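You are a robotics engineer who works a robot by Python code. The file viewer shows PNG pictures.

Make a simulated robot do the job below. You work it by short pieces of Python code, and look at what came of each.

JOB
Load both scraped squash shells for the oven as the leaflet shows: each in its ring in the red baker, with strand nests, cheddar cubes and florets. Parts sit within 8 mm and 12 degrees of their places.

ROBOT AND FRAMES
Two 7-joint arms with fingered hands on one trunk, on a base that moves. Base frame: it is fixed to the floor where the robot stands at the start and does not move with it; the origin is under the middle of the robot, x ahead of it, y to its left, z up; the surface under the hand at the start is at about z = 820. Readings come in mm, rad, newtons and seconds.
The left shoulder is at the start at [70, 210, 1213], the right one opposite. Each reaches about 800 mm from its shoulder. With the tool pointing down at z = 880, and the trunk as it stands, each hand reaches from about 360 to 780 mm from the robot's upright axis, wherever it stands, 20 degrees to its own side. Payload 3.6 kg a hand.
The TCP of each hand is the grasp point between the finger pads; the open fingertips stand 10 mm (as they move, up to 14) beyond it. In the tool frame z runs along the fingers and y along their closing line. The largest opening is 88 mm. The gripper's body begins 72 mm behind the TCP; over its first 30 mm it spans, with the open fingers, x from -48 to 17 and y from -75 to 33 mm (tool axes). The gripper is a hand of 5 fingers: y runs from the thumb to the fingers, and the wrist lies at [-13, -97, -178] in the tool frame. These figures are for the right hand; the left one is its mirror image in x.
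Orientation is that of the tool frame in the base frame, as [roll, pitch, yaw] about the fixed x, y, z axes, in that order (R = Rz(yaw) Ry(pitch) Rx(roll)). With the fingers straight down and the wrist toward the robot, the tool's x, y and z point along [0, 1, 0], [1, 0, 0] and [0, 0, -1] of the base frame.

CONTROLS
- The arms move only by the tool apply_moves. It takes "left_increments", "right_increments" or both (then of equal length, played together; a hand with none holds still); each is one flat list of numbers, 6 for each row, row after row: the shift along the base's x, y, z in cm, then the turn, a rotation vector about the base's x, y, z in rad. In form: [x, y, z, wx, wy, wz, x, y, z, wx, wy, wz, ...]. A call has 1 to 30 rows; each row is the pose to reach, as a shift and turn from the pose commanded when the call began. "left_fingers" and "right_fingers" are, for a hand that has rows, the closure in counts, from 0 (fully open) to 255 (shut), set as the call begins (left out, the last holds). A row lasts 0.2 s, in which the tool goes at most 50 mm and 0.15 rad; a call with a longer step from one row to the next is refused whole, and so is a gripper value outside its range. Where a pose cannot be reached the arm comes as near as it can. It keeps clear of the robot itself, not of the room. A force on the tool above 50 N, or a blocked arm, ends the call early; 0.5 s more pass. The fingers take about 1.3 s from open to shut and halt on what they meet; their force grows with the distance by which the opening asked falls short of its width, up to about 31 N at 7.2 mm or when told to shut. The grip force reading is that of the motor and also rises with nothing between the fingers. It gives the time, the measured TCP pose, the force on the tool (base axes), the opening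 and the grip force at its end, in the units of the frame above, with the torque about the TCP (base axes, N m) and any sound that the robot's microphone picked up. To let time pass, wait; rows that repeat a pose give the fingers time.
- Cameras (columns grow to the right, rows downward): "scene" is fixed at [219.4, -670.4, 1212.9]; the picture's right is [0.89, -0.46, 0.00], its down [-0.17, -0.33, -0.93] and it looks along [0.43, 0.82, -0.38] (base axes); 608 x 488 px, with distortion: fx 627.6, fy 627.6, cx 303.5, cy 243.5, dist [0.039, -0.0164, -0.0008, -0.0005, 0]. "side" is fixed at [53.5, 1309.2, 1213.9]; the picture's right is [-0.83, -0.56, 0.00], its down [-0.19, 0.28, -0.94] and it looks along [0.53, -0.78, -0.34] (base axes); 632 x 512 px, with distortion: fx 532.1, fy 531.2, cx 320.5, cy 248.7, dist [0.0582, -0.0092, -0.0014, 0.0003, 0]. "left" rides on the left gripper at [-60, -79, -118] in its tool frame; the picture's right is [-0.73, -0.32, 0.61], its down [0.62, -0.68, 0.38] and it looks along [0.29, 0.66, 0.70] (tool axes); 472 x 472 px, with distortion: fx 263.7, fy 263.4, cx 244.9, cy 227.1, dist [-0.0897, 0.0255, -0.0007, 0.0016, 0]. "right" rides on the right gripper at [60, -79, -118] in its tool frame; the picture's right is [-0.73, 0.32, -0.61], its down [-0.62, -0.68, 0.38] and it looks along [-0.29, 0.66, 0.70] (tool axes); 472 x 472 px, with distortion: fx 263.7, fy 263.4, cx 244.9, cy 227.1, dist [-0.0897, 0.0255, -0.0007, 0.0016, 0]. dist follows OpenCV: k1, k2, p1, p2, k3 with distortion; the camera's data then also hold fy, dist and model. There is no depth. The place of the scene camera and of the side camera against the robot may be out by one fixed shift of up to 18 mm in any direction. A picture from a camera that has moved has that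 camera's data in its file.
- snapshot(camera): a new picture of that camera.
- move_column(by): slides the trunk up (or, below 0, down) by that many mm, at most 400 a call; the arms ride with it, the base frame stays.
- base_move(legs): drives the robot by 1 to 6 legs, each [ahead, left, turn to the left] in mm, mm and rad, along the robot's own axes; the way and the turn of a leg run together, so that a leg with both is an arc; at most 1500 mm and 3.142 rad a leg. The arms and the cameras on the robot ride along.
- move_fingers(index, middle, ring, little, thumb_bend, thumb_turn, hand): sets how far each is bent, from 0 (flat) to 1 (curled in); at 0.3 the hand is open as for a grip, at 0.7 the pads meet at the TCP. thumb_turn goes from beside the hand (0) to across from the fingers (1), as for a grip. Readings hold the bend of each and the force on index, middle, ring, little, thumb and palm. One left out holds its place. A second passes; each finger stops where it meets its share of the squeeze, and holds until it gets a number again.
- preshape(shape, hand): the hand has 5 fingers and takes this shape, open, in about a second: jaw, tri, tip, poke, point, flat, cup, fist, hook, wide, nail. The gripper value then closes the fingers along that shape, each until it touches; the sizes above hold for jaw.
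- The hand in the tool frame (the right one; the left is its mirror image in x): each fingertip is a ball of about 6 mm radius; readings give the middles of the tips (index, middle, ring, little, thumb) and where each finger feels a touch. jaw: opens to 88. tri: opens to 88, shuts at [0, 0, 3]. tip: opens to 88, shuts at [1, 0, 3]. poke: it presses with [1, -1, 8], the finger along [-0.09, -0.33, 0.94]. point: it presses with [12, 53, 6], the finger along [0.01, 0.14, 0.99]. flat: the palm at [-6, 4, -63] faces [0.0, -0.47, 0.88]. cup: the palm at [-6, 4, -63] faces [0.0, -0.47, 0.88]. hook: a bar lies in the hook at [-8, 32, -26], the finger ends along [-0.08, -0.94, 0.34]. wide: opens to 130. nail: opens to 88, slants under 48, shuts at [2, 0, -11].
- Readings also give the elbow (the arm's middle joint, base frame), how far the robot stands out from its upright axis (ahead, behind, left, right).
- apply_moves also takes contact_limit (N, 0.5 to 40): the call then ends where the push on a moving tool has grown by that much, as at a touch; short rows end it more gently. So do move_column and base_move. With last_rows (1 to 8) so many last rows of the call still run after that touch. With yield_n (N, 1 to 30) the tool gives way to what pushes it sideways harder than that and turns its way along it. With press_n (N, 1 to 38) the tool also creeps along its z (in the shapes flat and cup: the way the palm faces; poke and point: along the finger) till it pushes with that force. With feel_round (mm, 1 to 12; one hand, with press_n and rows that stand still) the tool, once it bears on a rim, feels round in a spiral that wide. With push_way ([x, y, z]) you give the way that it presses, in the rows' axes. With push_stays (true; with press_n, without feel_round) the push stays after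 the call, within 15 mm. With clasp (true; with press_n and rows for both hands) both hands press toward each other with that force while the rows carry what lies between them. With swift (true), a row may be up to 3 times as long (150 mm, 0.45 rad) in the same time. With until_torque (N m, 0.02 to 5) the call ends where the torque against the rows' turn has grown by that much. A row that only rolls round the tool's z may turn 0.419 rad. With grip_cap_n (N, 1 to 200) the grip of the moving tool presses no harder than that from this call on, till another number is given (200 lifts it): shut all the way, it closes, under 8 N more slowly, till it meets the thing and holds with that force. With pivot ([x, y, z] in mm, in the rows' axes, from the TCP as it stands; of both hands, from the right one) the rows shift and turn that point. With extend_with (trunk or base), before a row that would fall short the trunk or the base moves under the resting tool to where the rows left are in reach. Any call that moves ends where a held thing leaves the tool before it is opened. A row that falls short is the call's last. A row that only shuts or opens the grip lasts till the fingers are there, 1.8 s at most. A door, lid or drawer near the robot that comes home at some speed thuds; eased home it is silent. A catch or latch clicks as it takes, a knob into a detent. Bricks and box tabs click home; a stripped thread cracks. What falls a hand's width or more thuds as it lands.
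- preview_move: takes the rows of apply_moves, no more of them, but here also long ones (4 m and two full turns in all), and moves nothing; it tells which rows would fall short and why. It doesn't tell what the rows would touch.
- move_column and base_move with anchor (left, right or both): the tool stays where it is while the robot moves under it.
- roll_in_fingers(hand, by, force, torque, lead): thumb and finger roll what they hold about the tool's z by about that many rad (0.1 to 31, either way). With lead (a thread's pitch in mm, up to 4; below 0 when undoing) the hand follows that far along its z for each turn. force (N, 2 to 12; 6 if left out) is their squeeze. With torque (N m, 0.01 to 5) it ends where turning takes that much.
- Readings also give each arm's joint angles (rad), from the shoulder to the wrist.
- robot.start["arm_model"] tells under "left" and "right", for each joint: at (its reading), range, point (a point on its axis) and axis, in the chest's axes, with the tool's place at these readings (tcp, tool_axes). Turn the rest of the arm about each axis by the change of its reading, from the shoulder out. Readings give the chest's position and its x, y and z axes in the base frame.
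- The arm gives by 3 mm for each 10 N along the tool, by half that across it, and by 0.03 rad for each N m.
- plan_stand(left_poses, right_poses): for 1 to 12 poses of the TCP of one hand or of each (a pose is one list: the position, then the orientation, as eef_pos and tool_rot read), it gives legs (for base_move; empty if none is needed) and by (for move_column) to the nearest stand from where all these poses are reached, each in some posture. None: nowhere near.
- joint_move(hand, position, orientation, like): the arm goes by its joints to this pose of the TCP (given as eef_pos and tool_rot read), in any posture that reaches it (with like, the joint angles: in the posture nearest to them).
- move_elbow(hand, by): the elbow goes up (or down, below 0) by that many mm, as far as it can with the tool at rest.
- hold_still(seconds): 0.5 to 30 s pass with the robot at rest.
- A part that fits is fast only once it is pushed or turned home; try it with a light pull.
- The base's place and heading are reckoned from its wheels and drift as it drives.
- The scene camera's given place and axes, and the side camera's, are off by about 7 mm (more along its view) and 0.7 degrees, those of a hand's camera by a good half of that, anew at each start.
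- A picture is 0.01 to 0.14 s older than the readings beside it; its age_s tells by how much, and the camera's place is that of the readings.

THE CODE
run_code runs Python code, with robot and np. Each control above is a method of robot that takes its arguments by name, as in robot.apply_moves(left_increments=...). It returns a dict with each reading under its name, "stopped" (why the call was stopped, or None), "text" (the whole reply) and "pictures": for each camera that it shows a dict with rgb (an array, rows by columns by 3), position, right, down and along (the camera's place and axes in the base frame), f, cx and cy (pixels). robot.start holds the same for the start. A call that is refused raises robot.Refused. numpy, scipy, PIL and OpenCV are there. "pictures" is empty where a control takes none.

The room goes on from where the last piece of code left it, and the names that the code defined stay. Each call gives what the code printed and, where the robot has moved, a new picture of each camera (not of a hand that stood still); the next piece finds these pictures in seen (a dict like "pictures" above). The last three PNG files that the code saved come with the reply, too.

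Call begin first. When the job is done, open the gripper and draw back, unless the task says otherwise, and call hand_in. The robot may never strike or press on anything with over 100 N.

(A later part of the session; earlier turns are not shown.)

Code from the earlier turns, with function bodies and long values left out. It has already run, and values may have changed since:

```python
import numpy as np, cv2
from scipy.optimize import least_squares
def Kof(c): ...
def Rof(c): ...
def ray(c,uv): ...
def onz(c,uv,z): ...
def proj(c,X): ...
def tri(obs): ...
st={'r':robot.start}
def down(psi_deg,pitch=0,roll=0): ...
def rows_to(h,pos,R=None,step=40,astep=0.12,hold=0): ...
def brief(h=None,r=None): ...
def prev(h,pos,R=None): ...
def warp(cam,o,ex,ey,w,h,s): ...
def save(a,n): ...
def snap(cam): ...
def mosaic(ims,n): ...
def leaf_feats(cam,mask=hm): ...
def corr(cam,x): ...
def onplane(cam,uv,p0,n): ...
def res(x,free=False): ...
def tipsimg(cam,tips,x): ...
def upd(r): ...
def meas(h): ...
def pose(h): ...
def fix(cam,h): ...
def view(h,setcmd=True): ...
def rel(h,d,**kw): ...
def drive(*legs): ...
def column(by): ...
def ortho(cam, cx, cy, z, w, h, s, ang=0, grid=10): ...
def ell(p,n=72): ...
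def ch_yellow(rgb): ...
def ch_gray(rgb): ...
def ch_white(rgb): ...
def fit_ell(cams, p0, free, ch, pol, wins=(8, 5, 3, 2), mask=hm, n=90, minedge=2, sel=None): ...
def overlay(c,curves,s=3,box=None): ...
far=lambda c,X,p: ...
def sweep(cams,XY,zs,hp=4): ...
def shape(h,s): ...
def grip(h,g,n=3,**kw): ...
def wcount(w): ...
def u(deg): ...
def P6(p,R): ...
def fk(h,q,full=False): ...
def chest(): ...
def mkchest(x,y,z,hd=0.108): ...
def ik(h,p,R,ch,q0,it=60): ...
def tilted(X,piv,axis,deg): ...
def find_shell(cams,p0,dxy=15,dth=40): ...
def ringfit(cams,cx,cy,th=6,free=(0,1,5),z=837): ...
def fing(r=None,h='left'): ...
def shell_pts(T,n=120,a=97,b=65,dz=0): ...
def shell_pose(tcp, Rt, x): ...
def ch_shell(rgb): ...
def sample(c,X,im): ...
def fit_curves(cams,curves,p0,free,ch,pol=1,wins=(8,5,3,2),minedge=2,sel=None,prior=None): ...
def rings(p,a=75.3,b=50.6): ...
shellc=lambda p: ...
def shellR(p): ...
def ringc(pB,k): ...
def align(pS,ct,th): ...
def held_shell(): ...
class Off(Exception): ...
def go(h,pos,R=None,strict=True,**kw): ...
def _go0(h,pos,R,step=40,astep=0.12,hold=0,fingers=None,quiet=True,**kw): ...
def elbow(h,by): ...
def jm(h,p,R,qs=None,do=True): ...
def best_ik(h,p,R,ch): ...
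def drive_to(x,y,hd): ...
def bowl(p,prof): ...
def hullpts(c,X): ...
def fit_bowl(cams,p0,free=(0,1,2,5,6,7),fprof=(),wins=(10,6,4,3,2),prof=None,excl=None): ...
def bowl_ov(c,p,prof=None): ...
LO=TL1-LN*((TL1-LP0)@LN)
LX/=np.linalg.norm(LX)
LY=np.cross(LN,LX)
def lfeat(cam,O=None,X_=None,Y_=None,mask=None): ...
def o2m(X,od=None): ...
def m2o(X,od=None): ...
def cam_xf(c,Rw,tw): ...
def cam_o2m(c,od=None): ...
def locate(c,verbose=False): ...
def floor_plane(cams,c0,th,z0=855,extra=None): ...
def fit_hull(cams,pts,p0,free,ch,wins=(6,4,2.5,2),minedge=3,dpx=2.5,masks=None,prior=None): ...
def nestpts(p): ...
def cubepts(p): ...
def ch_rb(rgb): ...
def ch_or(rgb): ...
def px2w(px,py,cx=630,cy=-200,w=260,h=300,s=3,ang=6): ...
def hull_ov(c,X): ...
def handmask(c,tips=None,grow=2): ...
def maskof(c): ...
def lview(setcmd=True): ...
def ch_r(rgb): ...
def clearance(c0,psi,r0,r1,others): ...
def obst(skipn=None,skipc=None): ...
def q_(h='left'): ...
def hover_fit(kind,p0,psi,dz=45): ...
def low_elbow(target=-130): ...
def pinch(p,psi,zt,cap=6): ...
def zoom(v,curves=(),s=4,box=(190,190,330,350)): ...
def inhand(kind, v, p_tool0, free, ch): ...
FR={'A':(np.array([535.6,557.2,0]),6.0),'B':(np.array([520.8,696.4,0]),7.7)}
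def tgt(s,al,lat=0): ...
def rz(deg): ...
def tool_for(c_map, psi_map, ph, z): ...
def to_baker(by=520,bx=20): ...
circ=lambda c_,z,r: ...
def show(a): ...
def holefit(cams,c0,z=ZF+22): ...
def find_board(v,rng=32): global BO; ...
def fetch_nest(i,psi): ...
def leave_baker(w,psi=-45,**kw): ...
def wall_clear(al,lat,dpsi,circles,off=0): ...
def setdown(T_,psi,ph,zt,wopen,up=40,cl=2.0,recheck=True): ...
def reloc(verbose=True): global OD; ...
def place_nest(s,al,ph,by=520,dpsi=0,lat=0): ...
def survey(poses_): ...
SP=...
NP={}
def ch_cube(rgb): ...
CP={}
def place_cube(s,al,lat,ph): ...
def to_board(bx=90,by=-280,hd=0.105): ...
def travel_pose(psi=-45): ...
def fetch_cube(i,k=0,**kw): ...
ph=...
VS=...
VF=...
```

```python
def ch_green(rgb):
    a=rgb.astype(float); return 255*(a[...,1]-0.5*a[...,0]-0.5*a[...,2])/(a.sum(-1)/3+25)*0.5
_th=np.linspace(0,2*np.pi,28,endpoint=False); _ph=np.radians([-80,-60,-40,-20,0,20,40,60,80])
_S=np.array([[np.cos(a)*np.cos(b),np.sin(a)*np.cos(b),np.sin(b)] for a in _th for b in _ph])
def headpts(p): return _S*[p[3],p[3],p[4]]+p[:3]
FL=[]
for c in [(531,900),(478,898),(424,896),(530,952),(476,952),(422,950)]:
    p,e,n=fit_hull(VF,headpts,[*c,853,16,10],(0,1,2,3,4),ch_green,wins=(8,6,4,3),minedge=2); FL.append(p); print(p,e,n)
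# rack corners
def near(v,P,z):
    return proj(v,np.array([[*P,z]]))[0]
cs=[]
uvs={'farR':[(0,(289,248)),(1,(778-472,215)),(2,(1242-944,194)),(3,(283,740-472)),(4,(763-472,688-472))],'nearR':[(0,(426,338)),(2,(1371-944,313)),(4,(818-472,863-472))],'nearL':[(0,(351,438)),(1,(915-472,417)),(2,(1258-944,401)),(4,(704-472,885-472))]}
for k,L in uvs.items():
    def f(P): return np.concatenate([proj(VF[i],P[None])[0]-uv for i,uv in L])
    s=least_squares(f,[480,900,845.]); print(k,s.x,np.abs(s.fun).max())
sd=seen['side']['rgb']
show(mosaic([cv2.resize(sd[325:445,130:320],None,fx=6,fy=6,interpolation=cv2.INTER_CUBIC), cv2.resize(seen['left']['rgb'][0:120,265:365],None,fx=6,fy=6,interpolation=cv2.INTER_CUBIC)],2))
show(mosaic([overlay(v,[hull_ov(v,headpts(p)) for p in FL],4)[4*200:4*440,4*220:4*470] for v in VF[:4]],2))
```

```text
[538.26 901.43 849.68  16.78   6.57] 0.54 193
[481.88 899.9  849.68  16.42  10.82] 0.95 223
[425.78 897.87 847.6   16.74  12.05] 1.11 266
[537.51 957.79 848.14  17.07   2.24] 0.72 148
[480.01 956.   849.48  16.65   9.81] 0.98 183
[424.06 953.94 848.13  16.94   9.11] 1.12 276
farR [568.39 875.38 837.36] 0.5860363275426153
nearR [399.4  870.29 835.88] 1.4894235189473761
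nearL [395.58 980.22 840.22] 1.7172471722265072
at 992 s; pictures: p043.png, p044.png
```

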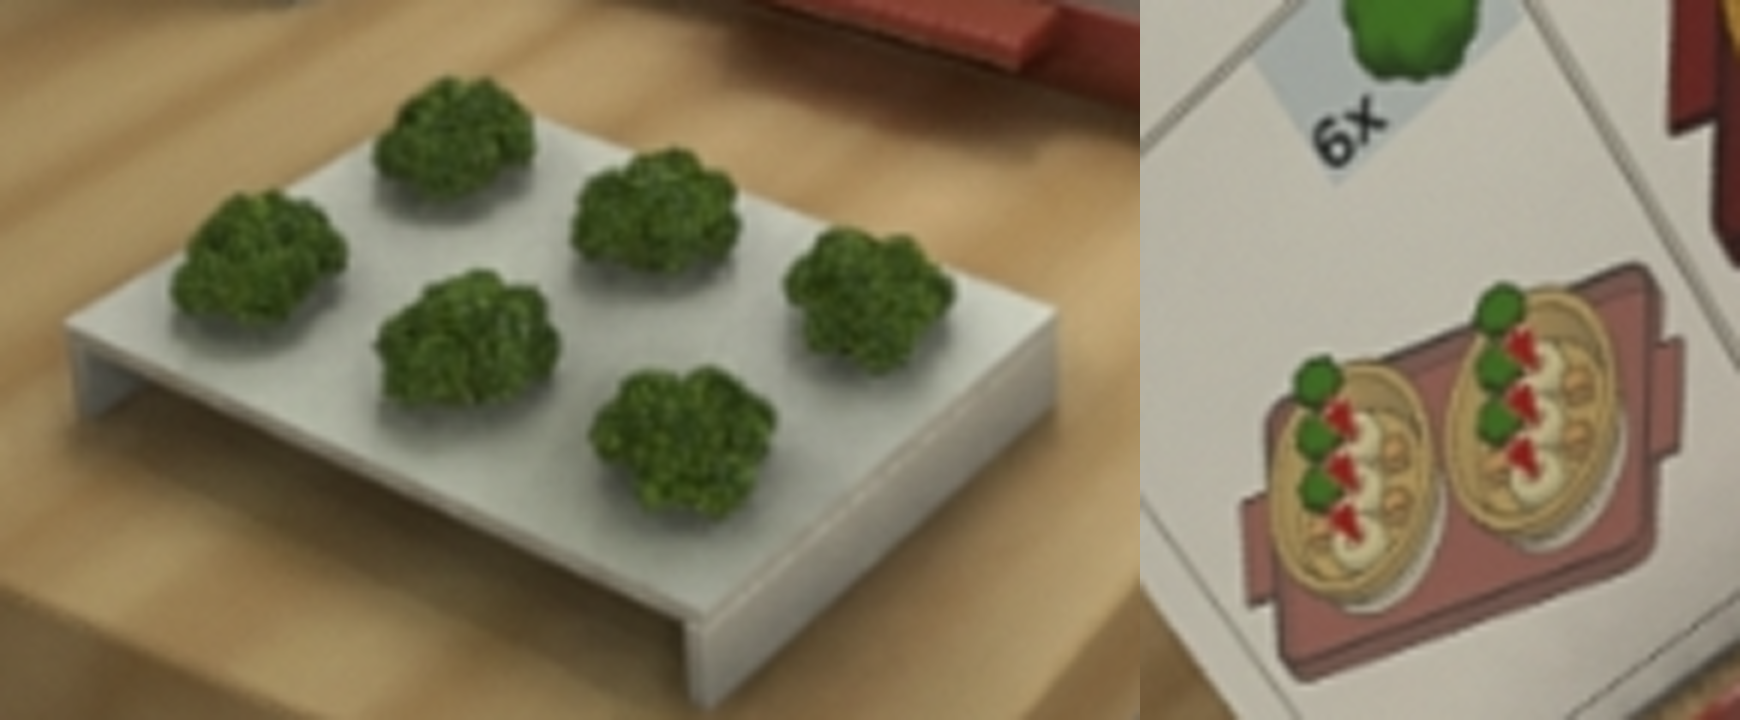

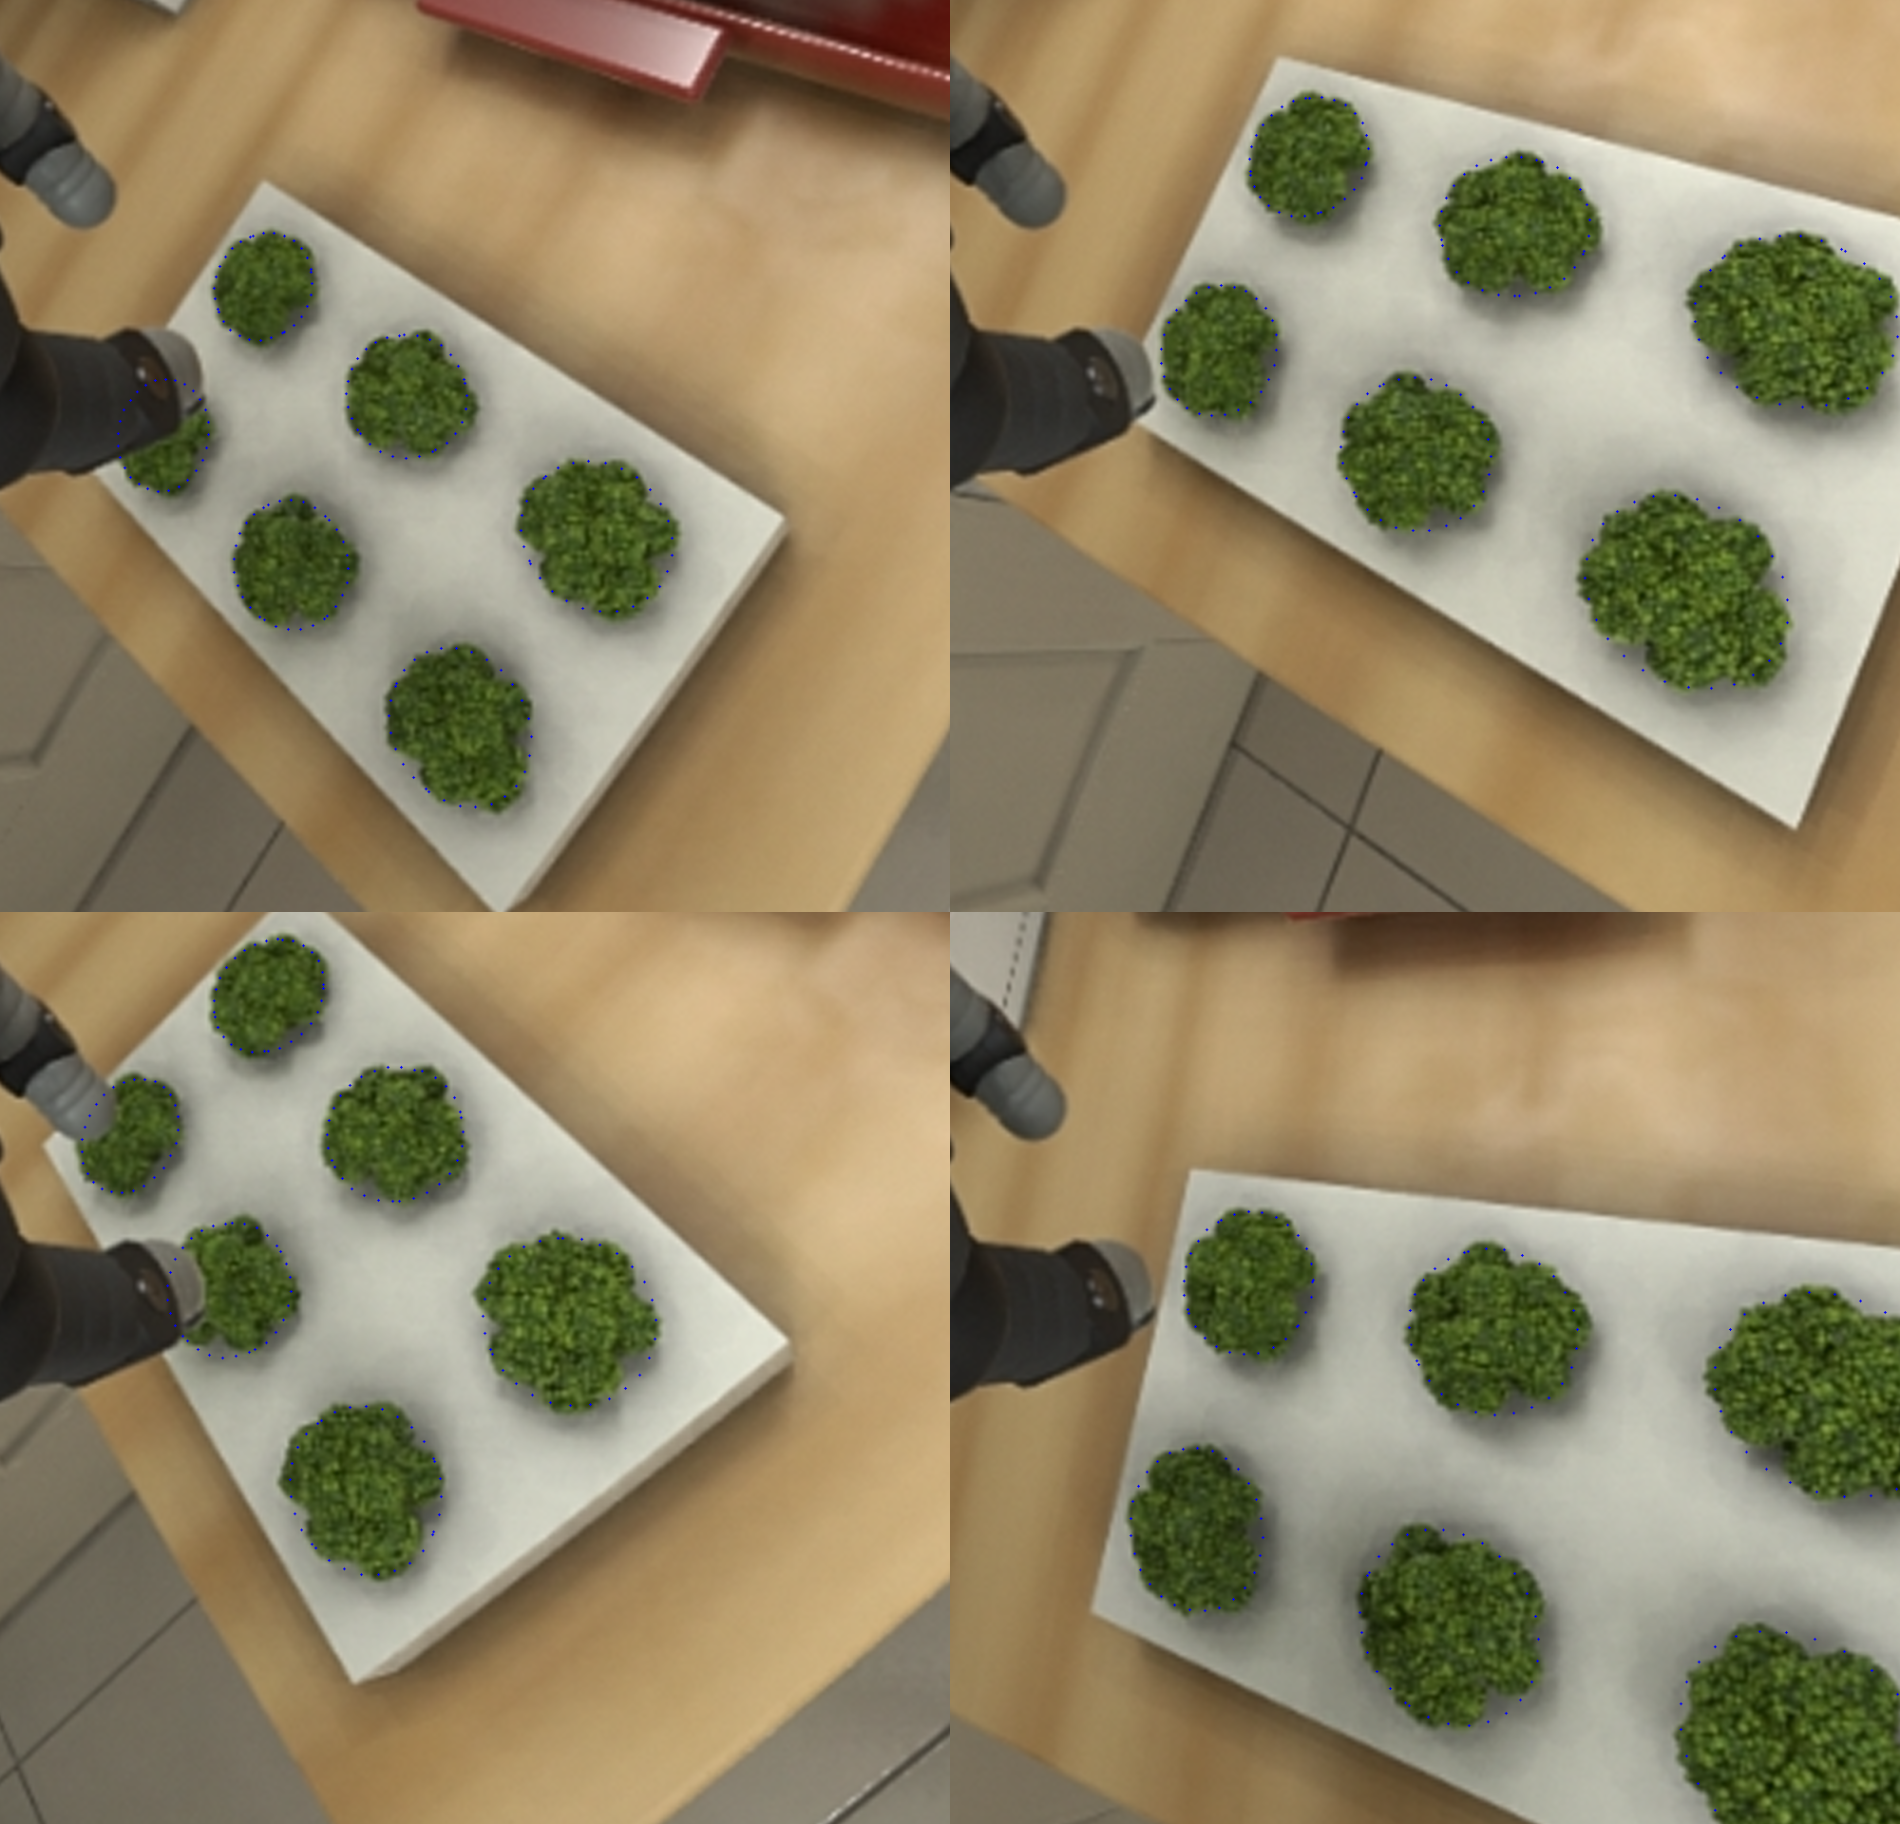

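```python
print(LO,LX,LY)
im=warp(VS[2],LO,LX,LY,360,280,4); show(im)
im=warp(VS[1],LO,LX,LY,360,280,4); show(im)
```

```text
[ 812.15  845.85 1086.78] [ 0.1  -0.99 -0.  ] [-0.5  -0.05 -0.87]
at 992 s; pictures: p045.png, p046.png
```

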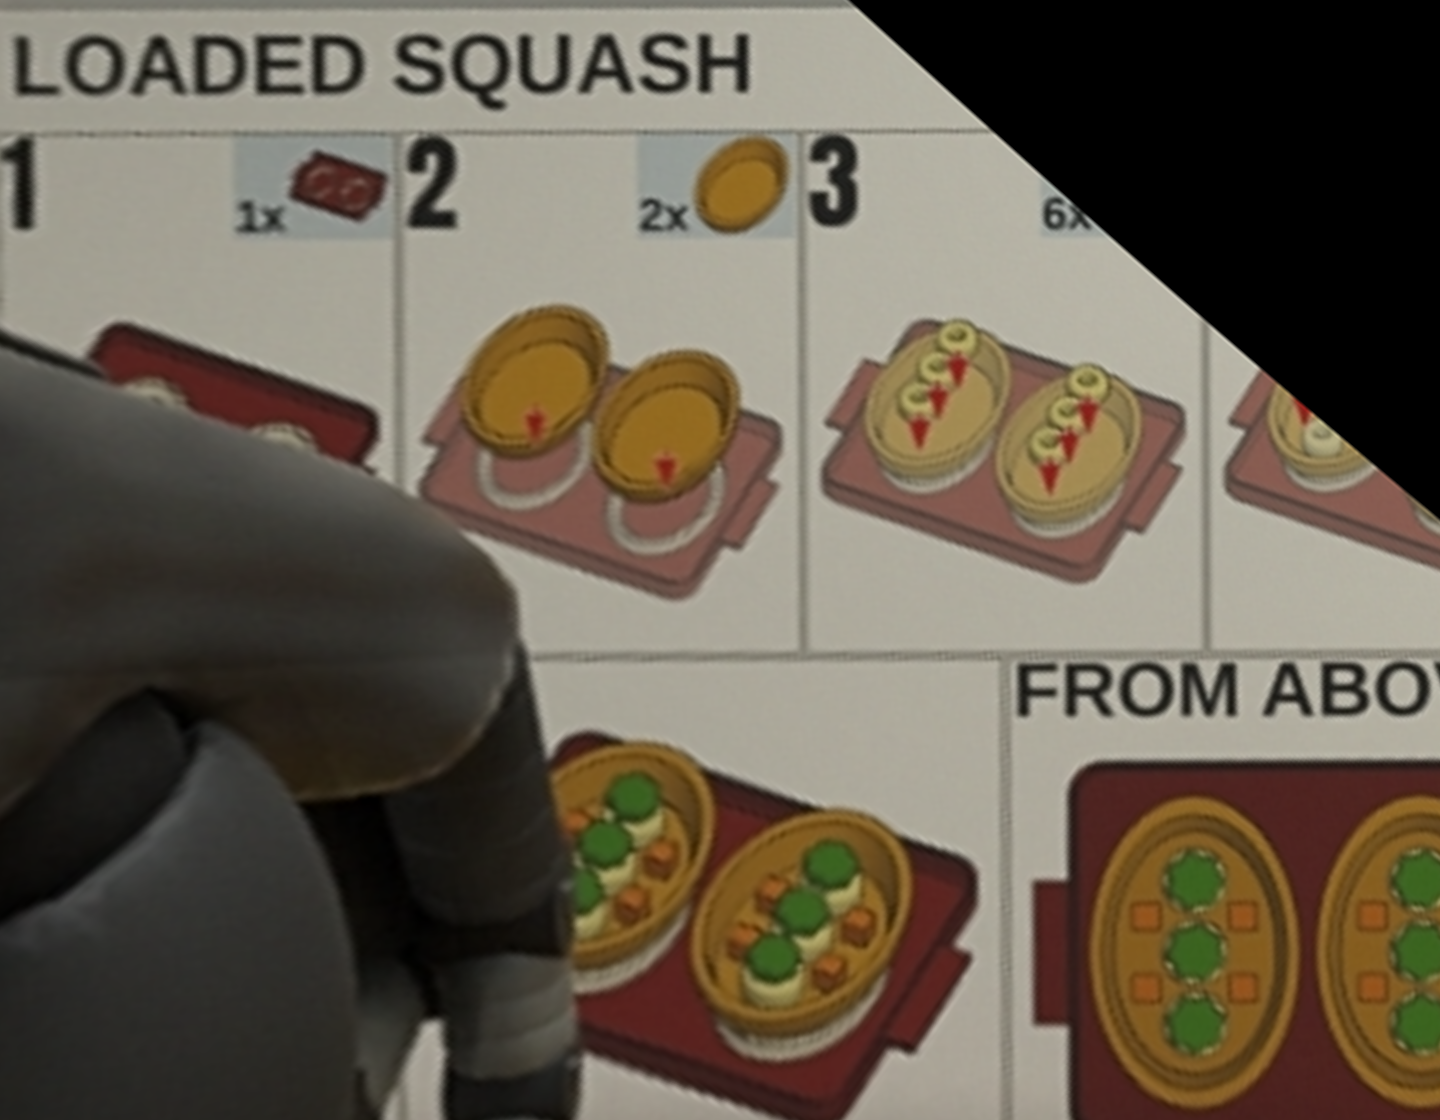

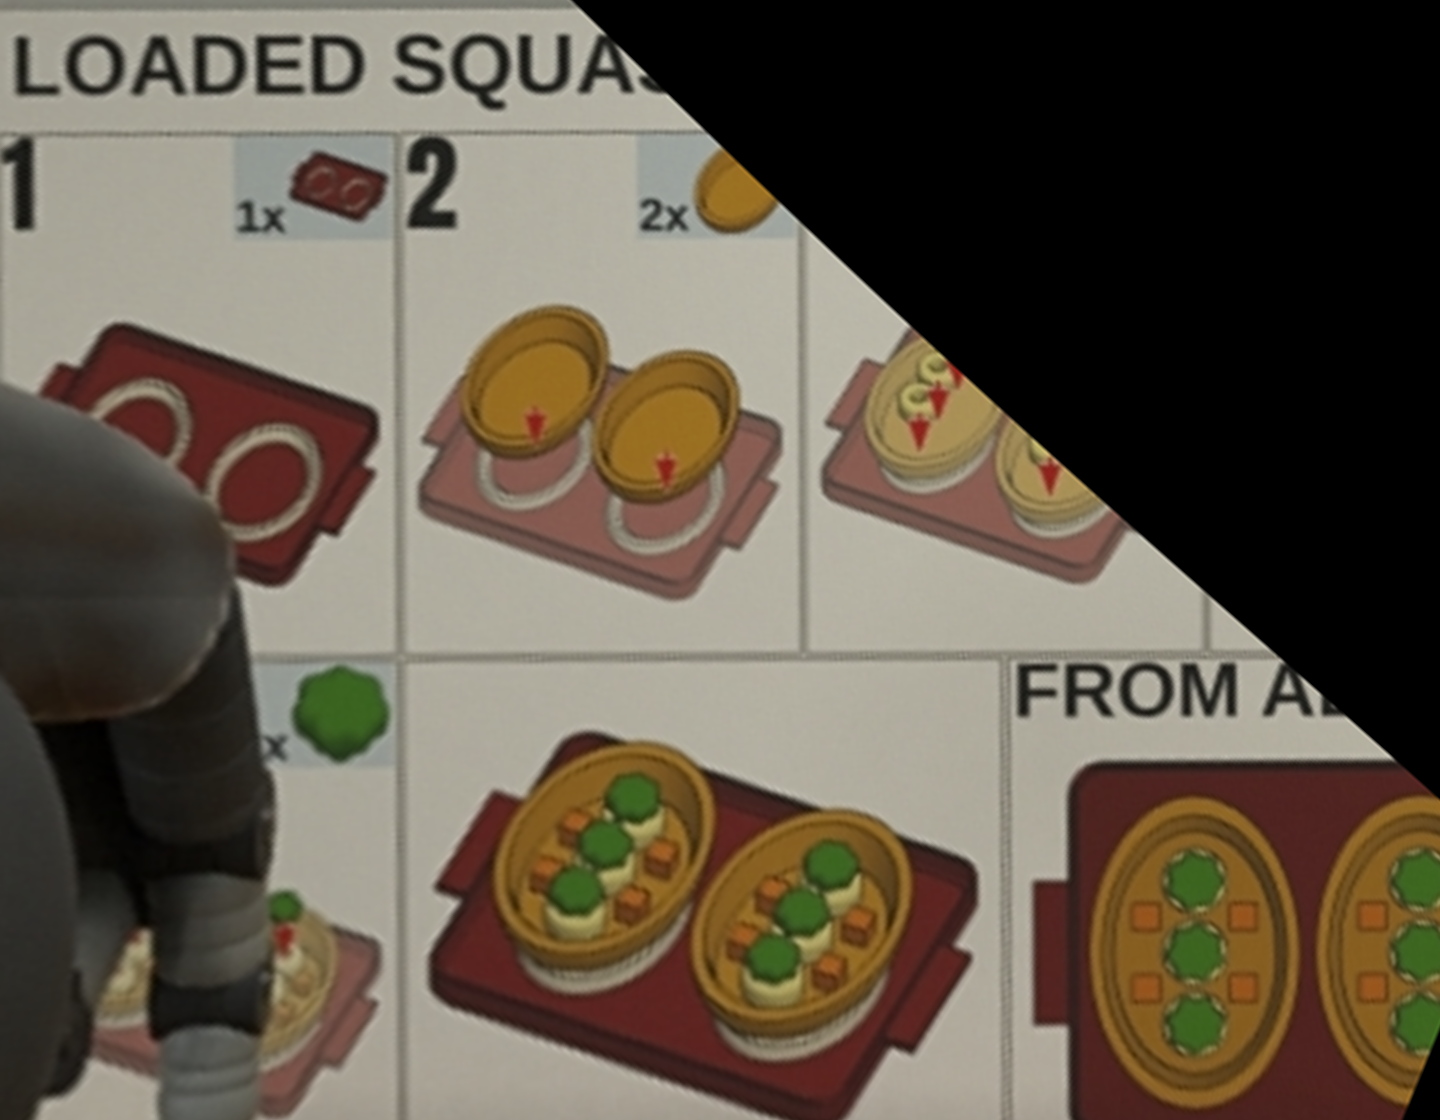

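```python
G=np.array([[1,1],[0,1],[-1,1],[1,-1],[0,-1],[-1,-1]],float)*[1,-.5]
def gridf(x): 
    return np.array([x[:2]+x[3]*(g[0]*u(x[2])[:2]+g[1]*u(x[2]+90)[:2]) for g in G])
s=least_squares(lambda x:(gridf(x)-np.array(FL)[:,:2]).ravel(),[481,928,2,56]); print(s.x,np.round(s.fun,1)); FG=gridf(s.x)
PSF=-39.
try:
    i=0; grip('left',wcount(46),n=4)
    go('left',*tool_for(FG[i],PSF,[-0.6,0],930),step=25); vm=reloc(); print(q_(),st['r']['left_elbow'])
    go('left',*tool_for(FG[i],PSF,[-0.6,0],885),step=15,hold=1); vm=reloc(); print(q_())
    p,e,n=fit_hull([vm],headpts,[*FG[i],849,16.6,10],(0,1),ch_green,wins=(5,3),minedge=2); print(p,e,n)
    r=go('left',*tool_for(FG[i],PSF,[-0.6,0],852),step=4,contact_limit=2,hold=1); brief('left'); print(r['left_fingertips'])
    v0=lview(False); vm0=locate(v0,True); print(vm0['tcp'])
    sd=robot.snapshot(camera='side')['pictures']['side']['rgb']
    show(mosaic([zoom(vm,[hull_ov(vm,headpts(p))],box=(180,190,340,350),s=4),zoom(vm0,[hull_ov(vm0,headpts(p))],box=(170,180,330,340),s=4),cv2.resize(sd[305:385,200:280],None,fx=8,fy=8,interpolation=cv2.INTER_CUBIC)],3))
except Off as e:
    print('OFF',e); brief('left')
```

```text
[481.25 927.82   1.77  56.42] [ 0.3 -0.1  0.2 -0.3 -0.1  0.  -0.7 -0.   0.4  0.  -0.1  0.3]
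n 632 rms 0.18 od [ 64.37 -33.51] -3.89 dz 0.2 tilt [0.3 0.5]
[ 1.57  0.68 -2.22  1.54  1.48 -0.29  0.16] [180.4, 1118.9, 1285.6]
n 478 rms 0.2 od [ 65.68 -33.4 ] -3.9 dz -0.3 tilt [ 0.7 -1.2]
[ 1.41  0.68 -2.13  1.44  1.43 -0.26  0.12]
[538.45 901.7  849.    16.6   10.  ] 1.06 53
  stop: stopped in row 10 (left hand): the force on the tool changed by as much as was asked; the 
left pos [454.3, 930.3, 851.8] rot [3.136, -0.005, 0.961] F [0.2, 0.2, -0.4] w 47.1 gf 0.2 ff [0.0, 0.1, 0.1, 0.1, 0.1, 0.1] q [ 1.3   0.64 -2.06  1.35  1.38 -0.24  0.1 ]
STOPPED stopped in row 10 (left hand): the force on the tool changed by as much as was asked; the commanded pose now lies on the row's line, as far along as the tool got
[[1.3, 29.7, 2.2], [7.0, -2.9, -39.1], [20.5, -6.1, -45.9], [31.1, -6.5, -52.6], [0.7, -30.5, 1.8]]
n 329 rms 0.21 od [ 64.6  -33.26] -3.82 dz -0.2 tilt [-0.   1.3]
[540.67 900.23 851.9 ]
at 1000 s; pictures: scene, left, side, p047.png
```

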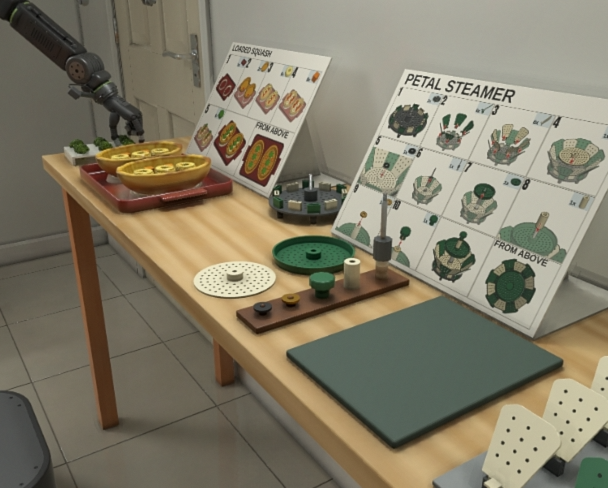

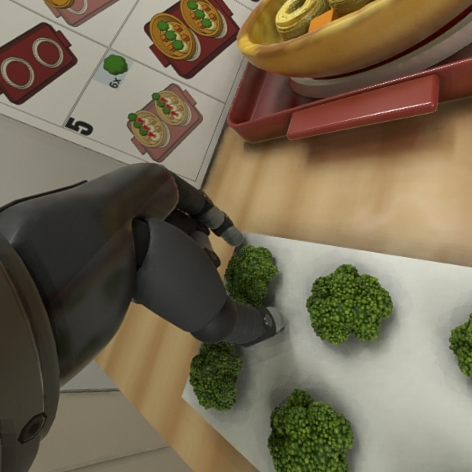

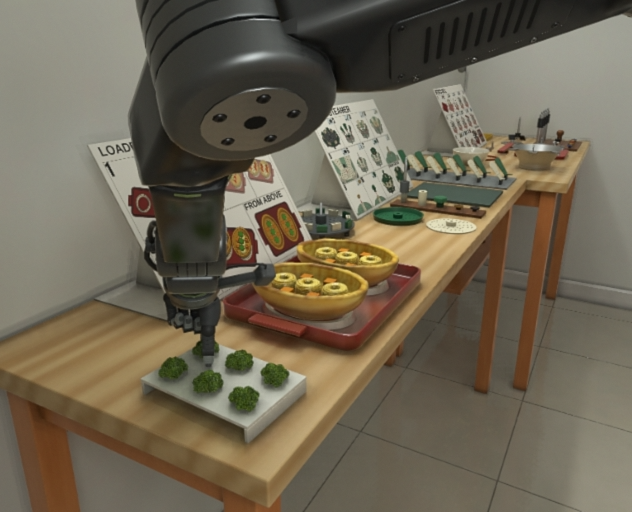

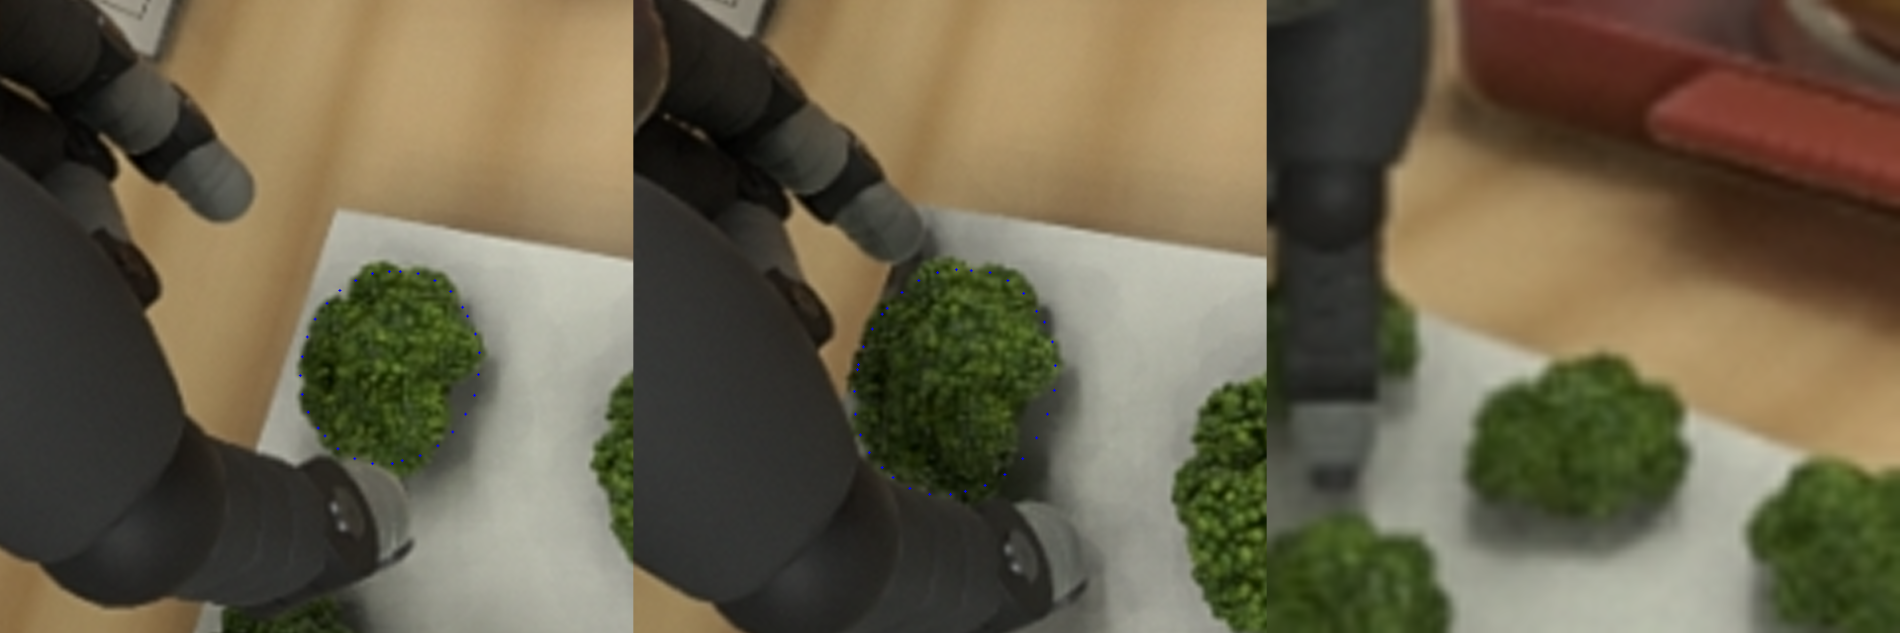

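```python
try:
    r=grip('left',255,n=10,grip_cap_n=4); r=upd(robot.hold_still(seconds=0.5)); brief('left'); print(r['left_fingertips']); print(r['text'][-900:])
    v1=lview(False); vm1=locate(v1,True)
    sd=robot.snapshot(camera='side')['pictures']['side']['rgb']
    show(mosaic([zoom(vm0,[hull_ov(vm0,headpts(p))],box=(170,180,330,340),s=4),zoom(vm1,[hull_ov(vm1,headpts(p))],box=(170,180,330,340),s=4),cv2.resize(sd[305:385,170:250],None,fx=8,fy=8,interpolation=cv2.INTER_CUBIC)],3))
except Off as e:
    print('OFF',e); brief('left')
```

```text
left pos [454.2, 930.4, 852.1] rot [3.136, -0.005, 0.961] F [-0.1, 0.3, 1.7] w 33.1 gf 3.7 ff [3.0, 0.1, 0.0, 0.0, 3.5, 0.1] q [ 1.3   0.64 -2.06  1.35  1.38 -0.25  0.1 ]
[[-0.5, 21.2, 3.0], [6.2, -1.2, -46.0], [21.7, -4.9, -52.2], [30.9, -6.2, -57.0], [0.4, -23.0, 2.1]]
.637, -2.058, 1.347, 1.384, -0.246, 0.096]
left_elbow: [180.7, 1102.7, 1215.5]
right_eef_pos: [398.9, 456.8, 1194.0]
right_tool_rot: [3.14, 0.001, 1.726]
right_ft_force: [-0.1, -1.0, 0.6]
right_mean force: [-0.14, -0.39, 0.44]
right_torque: [0.02, 0.02, 0.02]
right_gripper_width: 87.6
right_grip_force: 0.0
right_shape: jaw
right_bend: [0.3, 0.3, 0.3, 0.3, 0.3, 0.97]
right_finger forces: [0.0, 0.0, 0.0, 0.1, 0.1, 0.0]
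right_fingertips: [[4.4, 48.2, 2.3], [-8.9, 49.5, 3.8], [-22.8, 50.5, 0.4], [-36.5, 48.0, -16.4], [0.9, -49.9, 0.5]]
right_joint angles: [1.607, 1.496, -1.318, 2.349, 1.276, -1.356, 0.89]
right_elbow: [134.5, 199.9, 1308.5]
trunk travel left (down, up): [-835.0, 105.0]
robot x, y, heading: [-71.1, 687.5, 0.169]
stands out: [610.0, 267.0, 448.0, 581.0]
chest position: [-69.0, 685.3, 1299.5]
chest axes: [[0.986, 0.167, -0.0024], [-0.167, 0.986, 0.0005], [0.0024, -0.0001, 1.0]]
n 327 rms 0.22 od [ 64.46 -33.32] -3.76 dz -0.1 tilt [0.4 1. ]
at 1003 s; pictures: scene, left, side, p048.png
```

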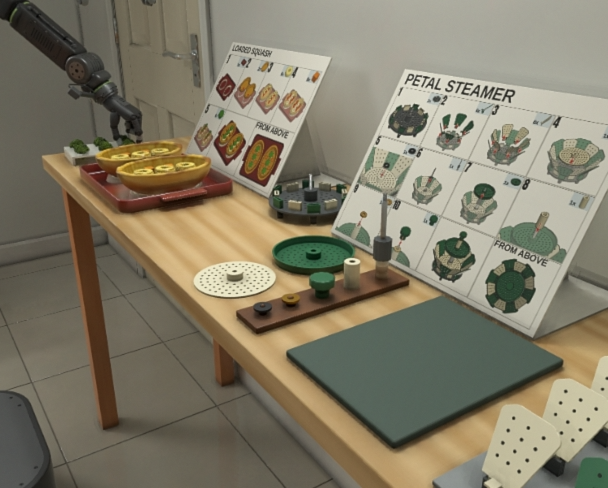

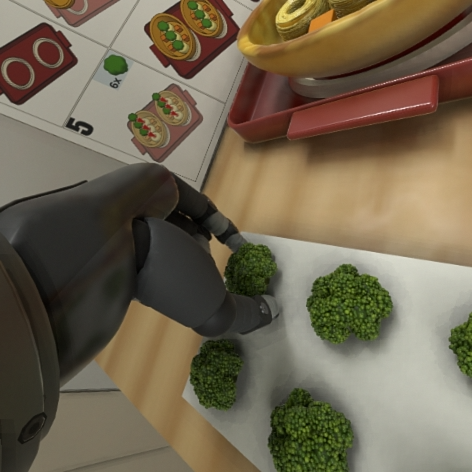

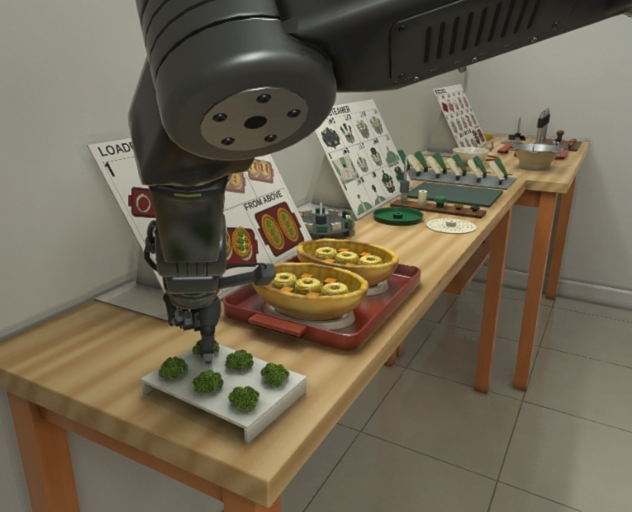

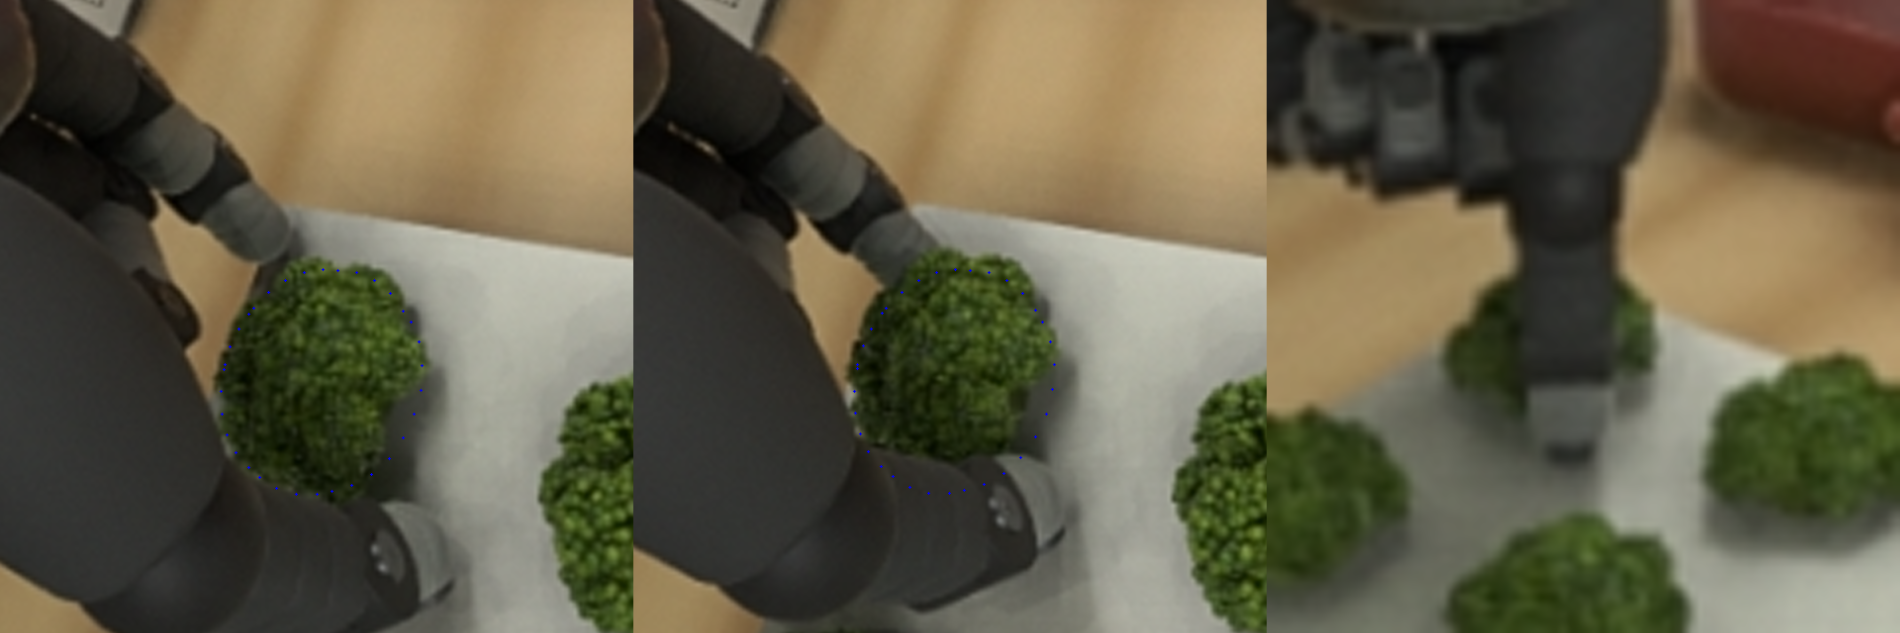

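```python
def side(): 
    c=robot.snapshot(camera='side')['pictures']['side']; return c
try:
    p0,R0=pose('left')
    r=go('left',p0+[0,0,10],R0,step=2,hold=1); brief('left'); print(r['left_fingertips'][0],r['left_fingertips'][4]); va=lview(False); sa=side()['rgb']
    r=go('left',p0+[0,0,45],R0,step=5,hold=1); brief('left'); print(r['left_fingertips'][0],r['left_fingertips'][4]); vb=lview(False); sb=side()['rgb']
    show(mosaic([zoom(va,box=(170,190,330,350),s=4),zoom(vb,box=(170,190,330,350),s=4),cv2.resize(sa[295:375,170:250],None,fx=8,fy=8,interpolation=cv2.INTER_CUBIC),cv2.resize(sb[280:360,170:250],None,fx=8,fy=8,interpolation=cv2.INTER_CUBIC)],2))
except Off as e:
    print('OFF',e); brief('left')
```

```text
left pos [455.4, 930.7, 861.3] rot [3.139, -0.007, 0.963] F [0.1, -1.3, -1.5] w 33.1 gf 4.2 ff [3.1, 0.0, 0.0, 0.0, 3.1, 0.1] q [ 1.32  0.65 -2.05  1.37  1.38 -0.26  0.11]
[-0.5, 21.2, 3.0] [0.4, -23.0, 2.1]
left pos [454.8, 930.6, 897.0] rot [3.139, -0.006, 0.961] F [0.4, 0.3, 0.6] w 32.8 gf 4.2 ff [3.1, 0.0, 0.0, 0.0, 3.2, 0.0] q [ 1.38  0.71 -2.03  1.48  1.33 -0.34  0.16]
[-0.5, 21.2, 3.0] [-2.4, -22.3, 1.6]
at 1006 s; pictures: scene, left, side, p049.png
```

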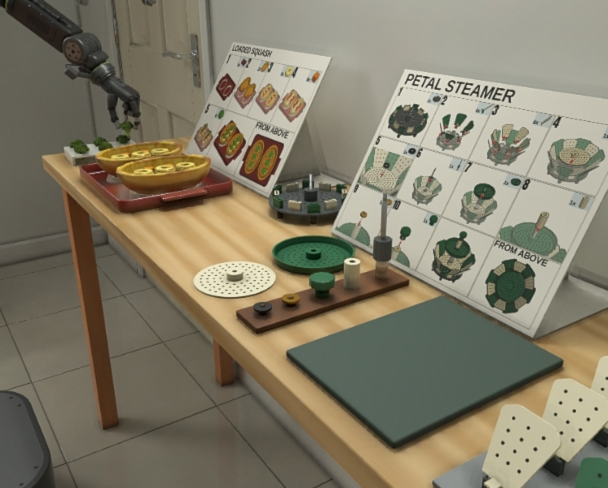

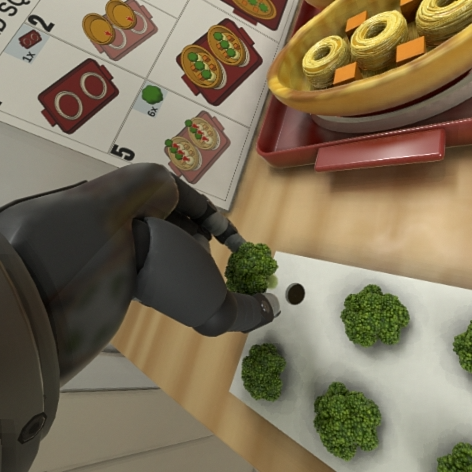

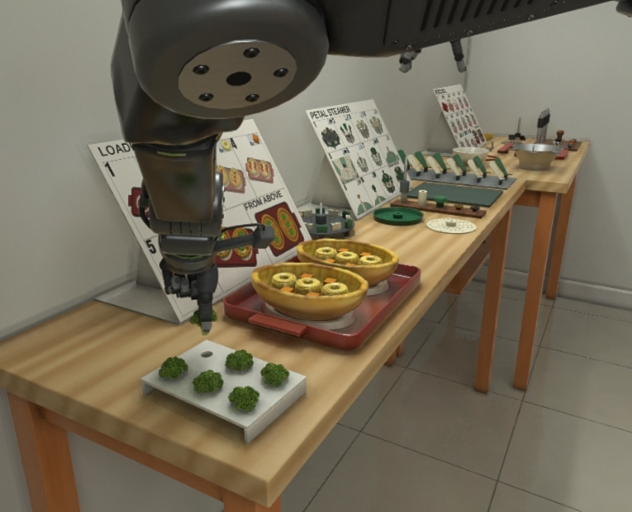

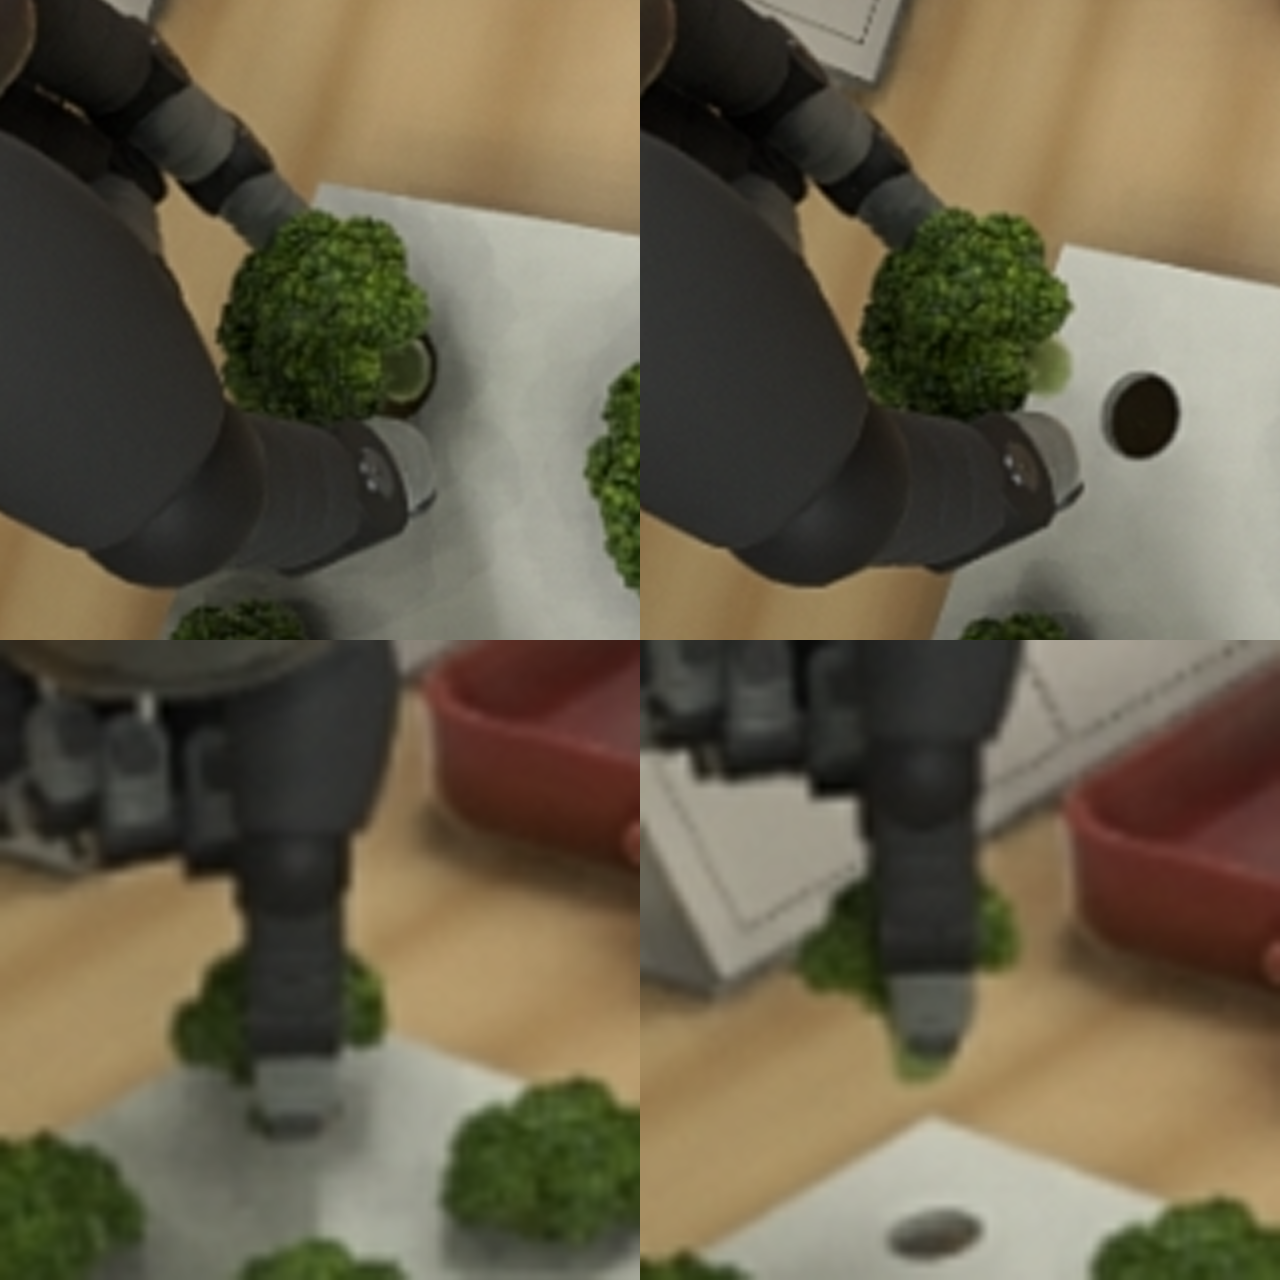

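```python
r=upd(robot.hold_still(seconds=3)); brief('left'); print(r['left_fingertips'][0],r['left_fingertips'][4])
vc=lview(False); vcm=locate(vc,True); sc=side()
def toolcam(v):
    Rw=down(0)@v['Rt'].T; return cam_xf(v,Rw,-Rw@v['tcp'])
ct=toolcam(vc)
o=fit_curves([vcm],lambda p:[ell([p[0],p[1],837.5,p[2],p[2],0],36)],[*FG[0],7.5],(0,1,2),ch_gray,pol=-1,wins=(6,4,2),minedge=4); print(o,FG[0])
for z in (-26,-29,-32): print(z,onz(ct,(271.5,281.5),z))
show(mosaic([zoom(vb,box=(210,230,320,320),s=8),zoom(ct,[ell([0,0,-32,5,5,0],24),ell([0,0,-3,17,17,0],36)],box=(210,230,320,320),s=8)],2))
```

```text
left pos [454.7, 930.7, 896.9] rot [3.139, -0.007, 0.96] F [-0.2, 0.1, -0.9] w 33.0 gf 3.7 ff [3.2, 0.0, 0.0, 0.1, 3.2, 0.0] q [ 1.38  0.71 -2.03  1.48  1.34 -0.34  0.16]
[-0.5, 21.2, 3.0] [0.0, -23.2, 1.6]
n 506 rms 0.2 od [ 64.38 -34.54] -3.9 dz 0.4 tilt [-0.3 -0.6]
(array([540.01, 901.94,   7.86]), 0.04, 36) [538.52 901.37]
-26 [ -1.14  -1.28 -26.  ]
-29 [  0.58  -0.05 -29.  ]
-32 [  2.3    1.17 -32.  ]
at 1009 s; pictures: scene, side, p050.png
```

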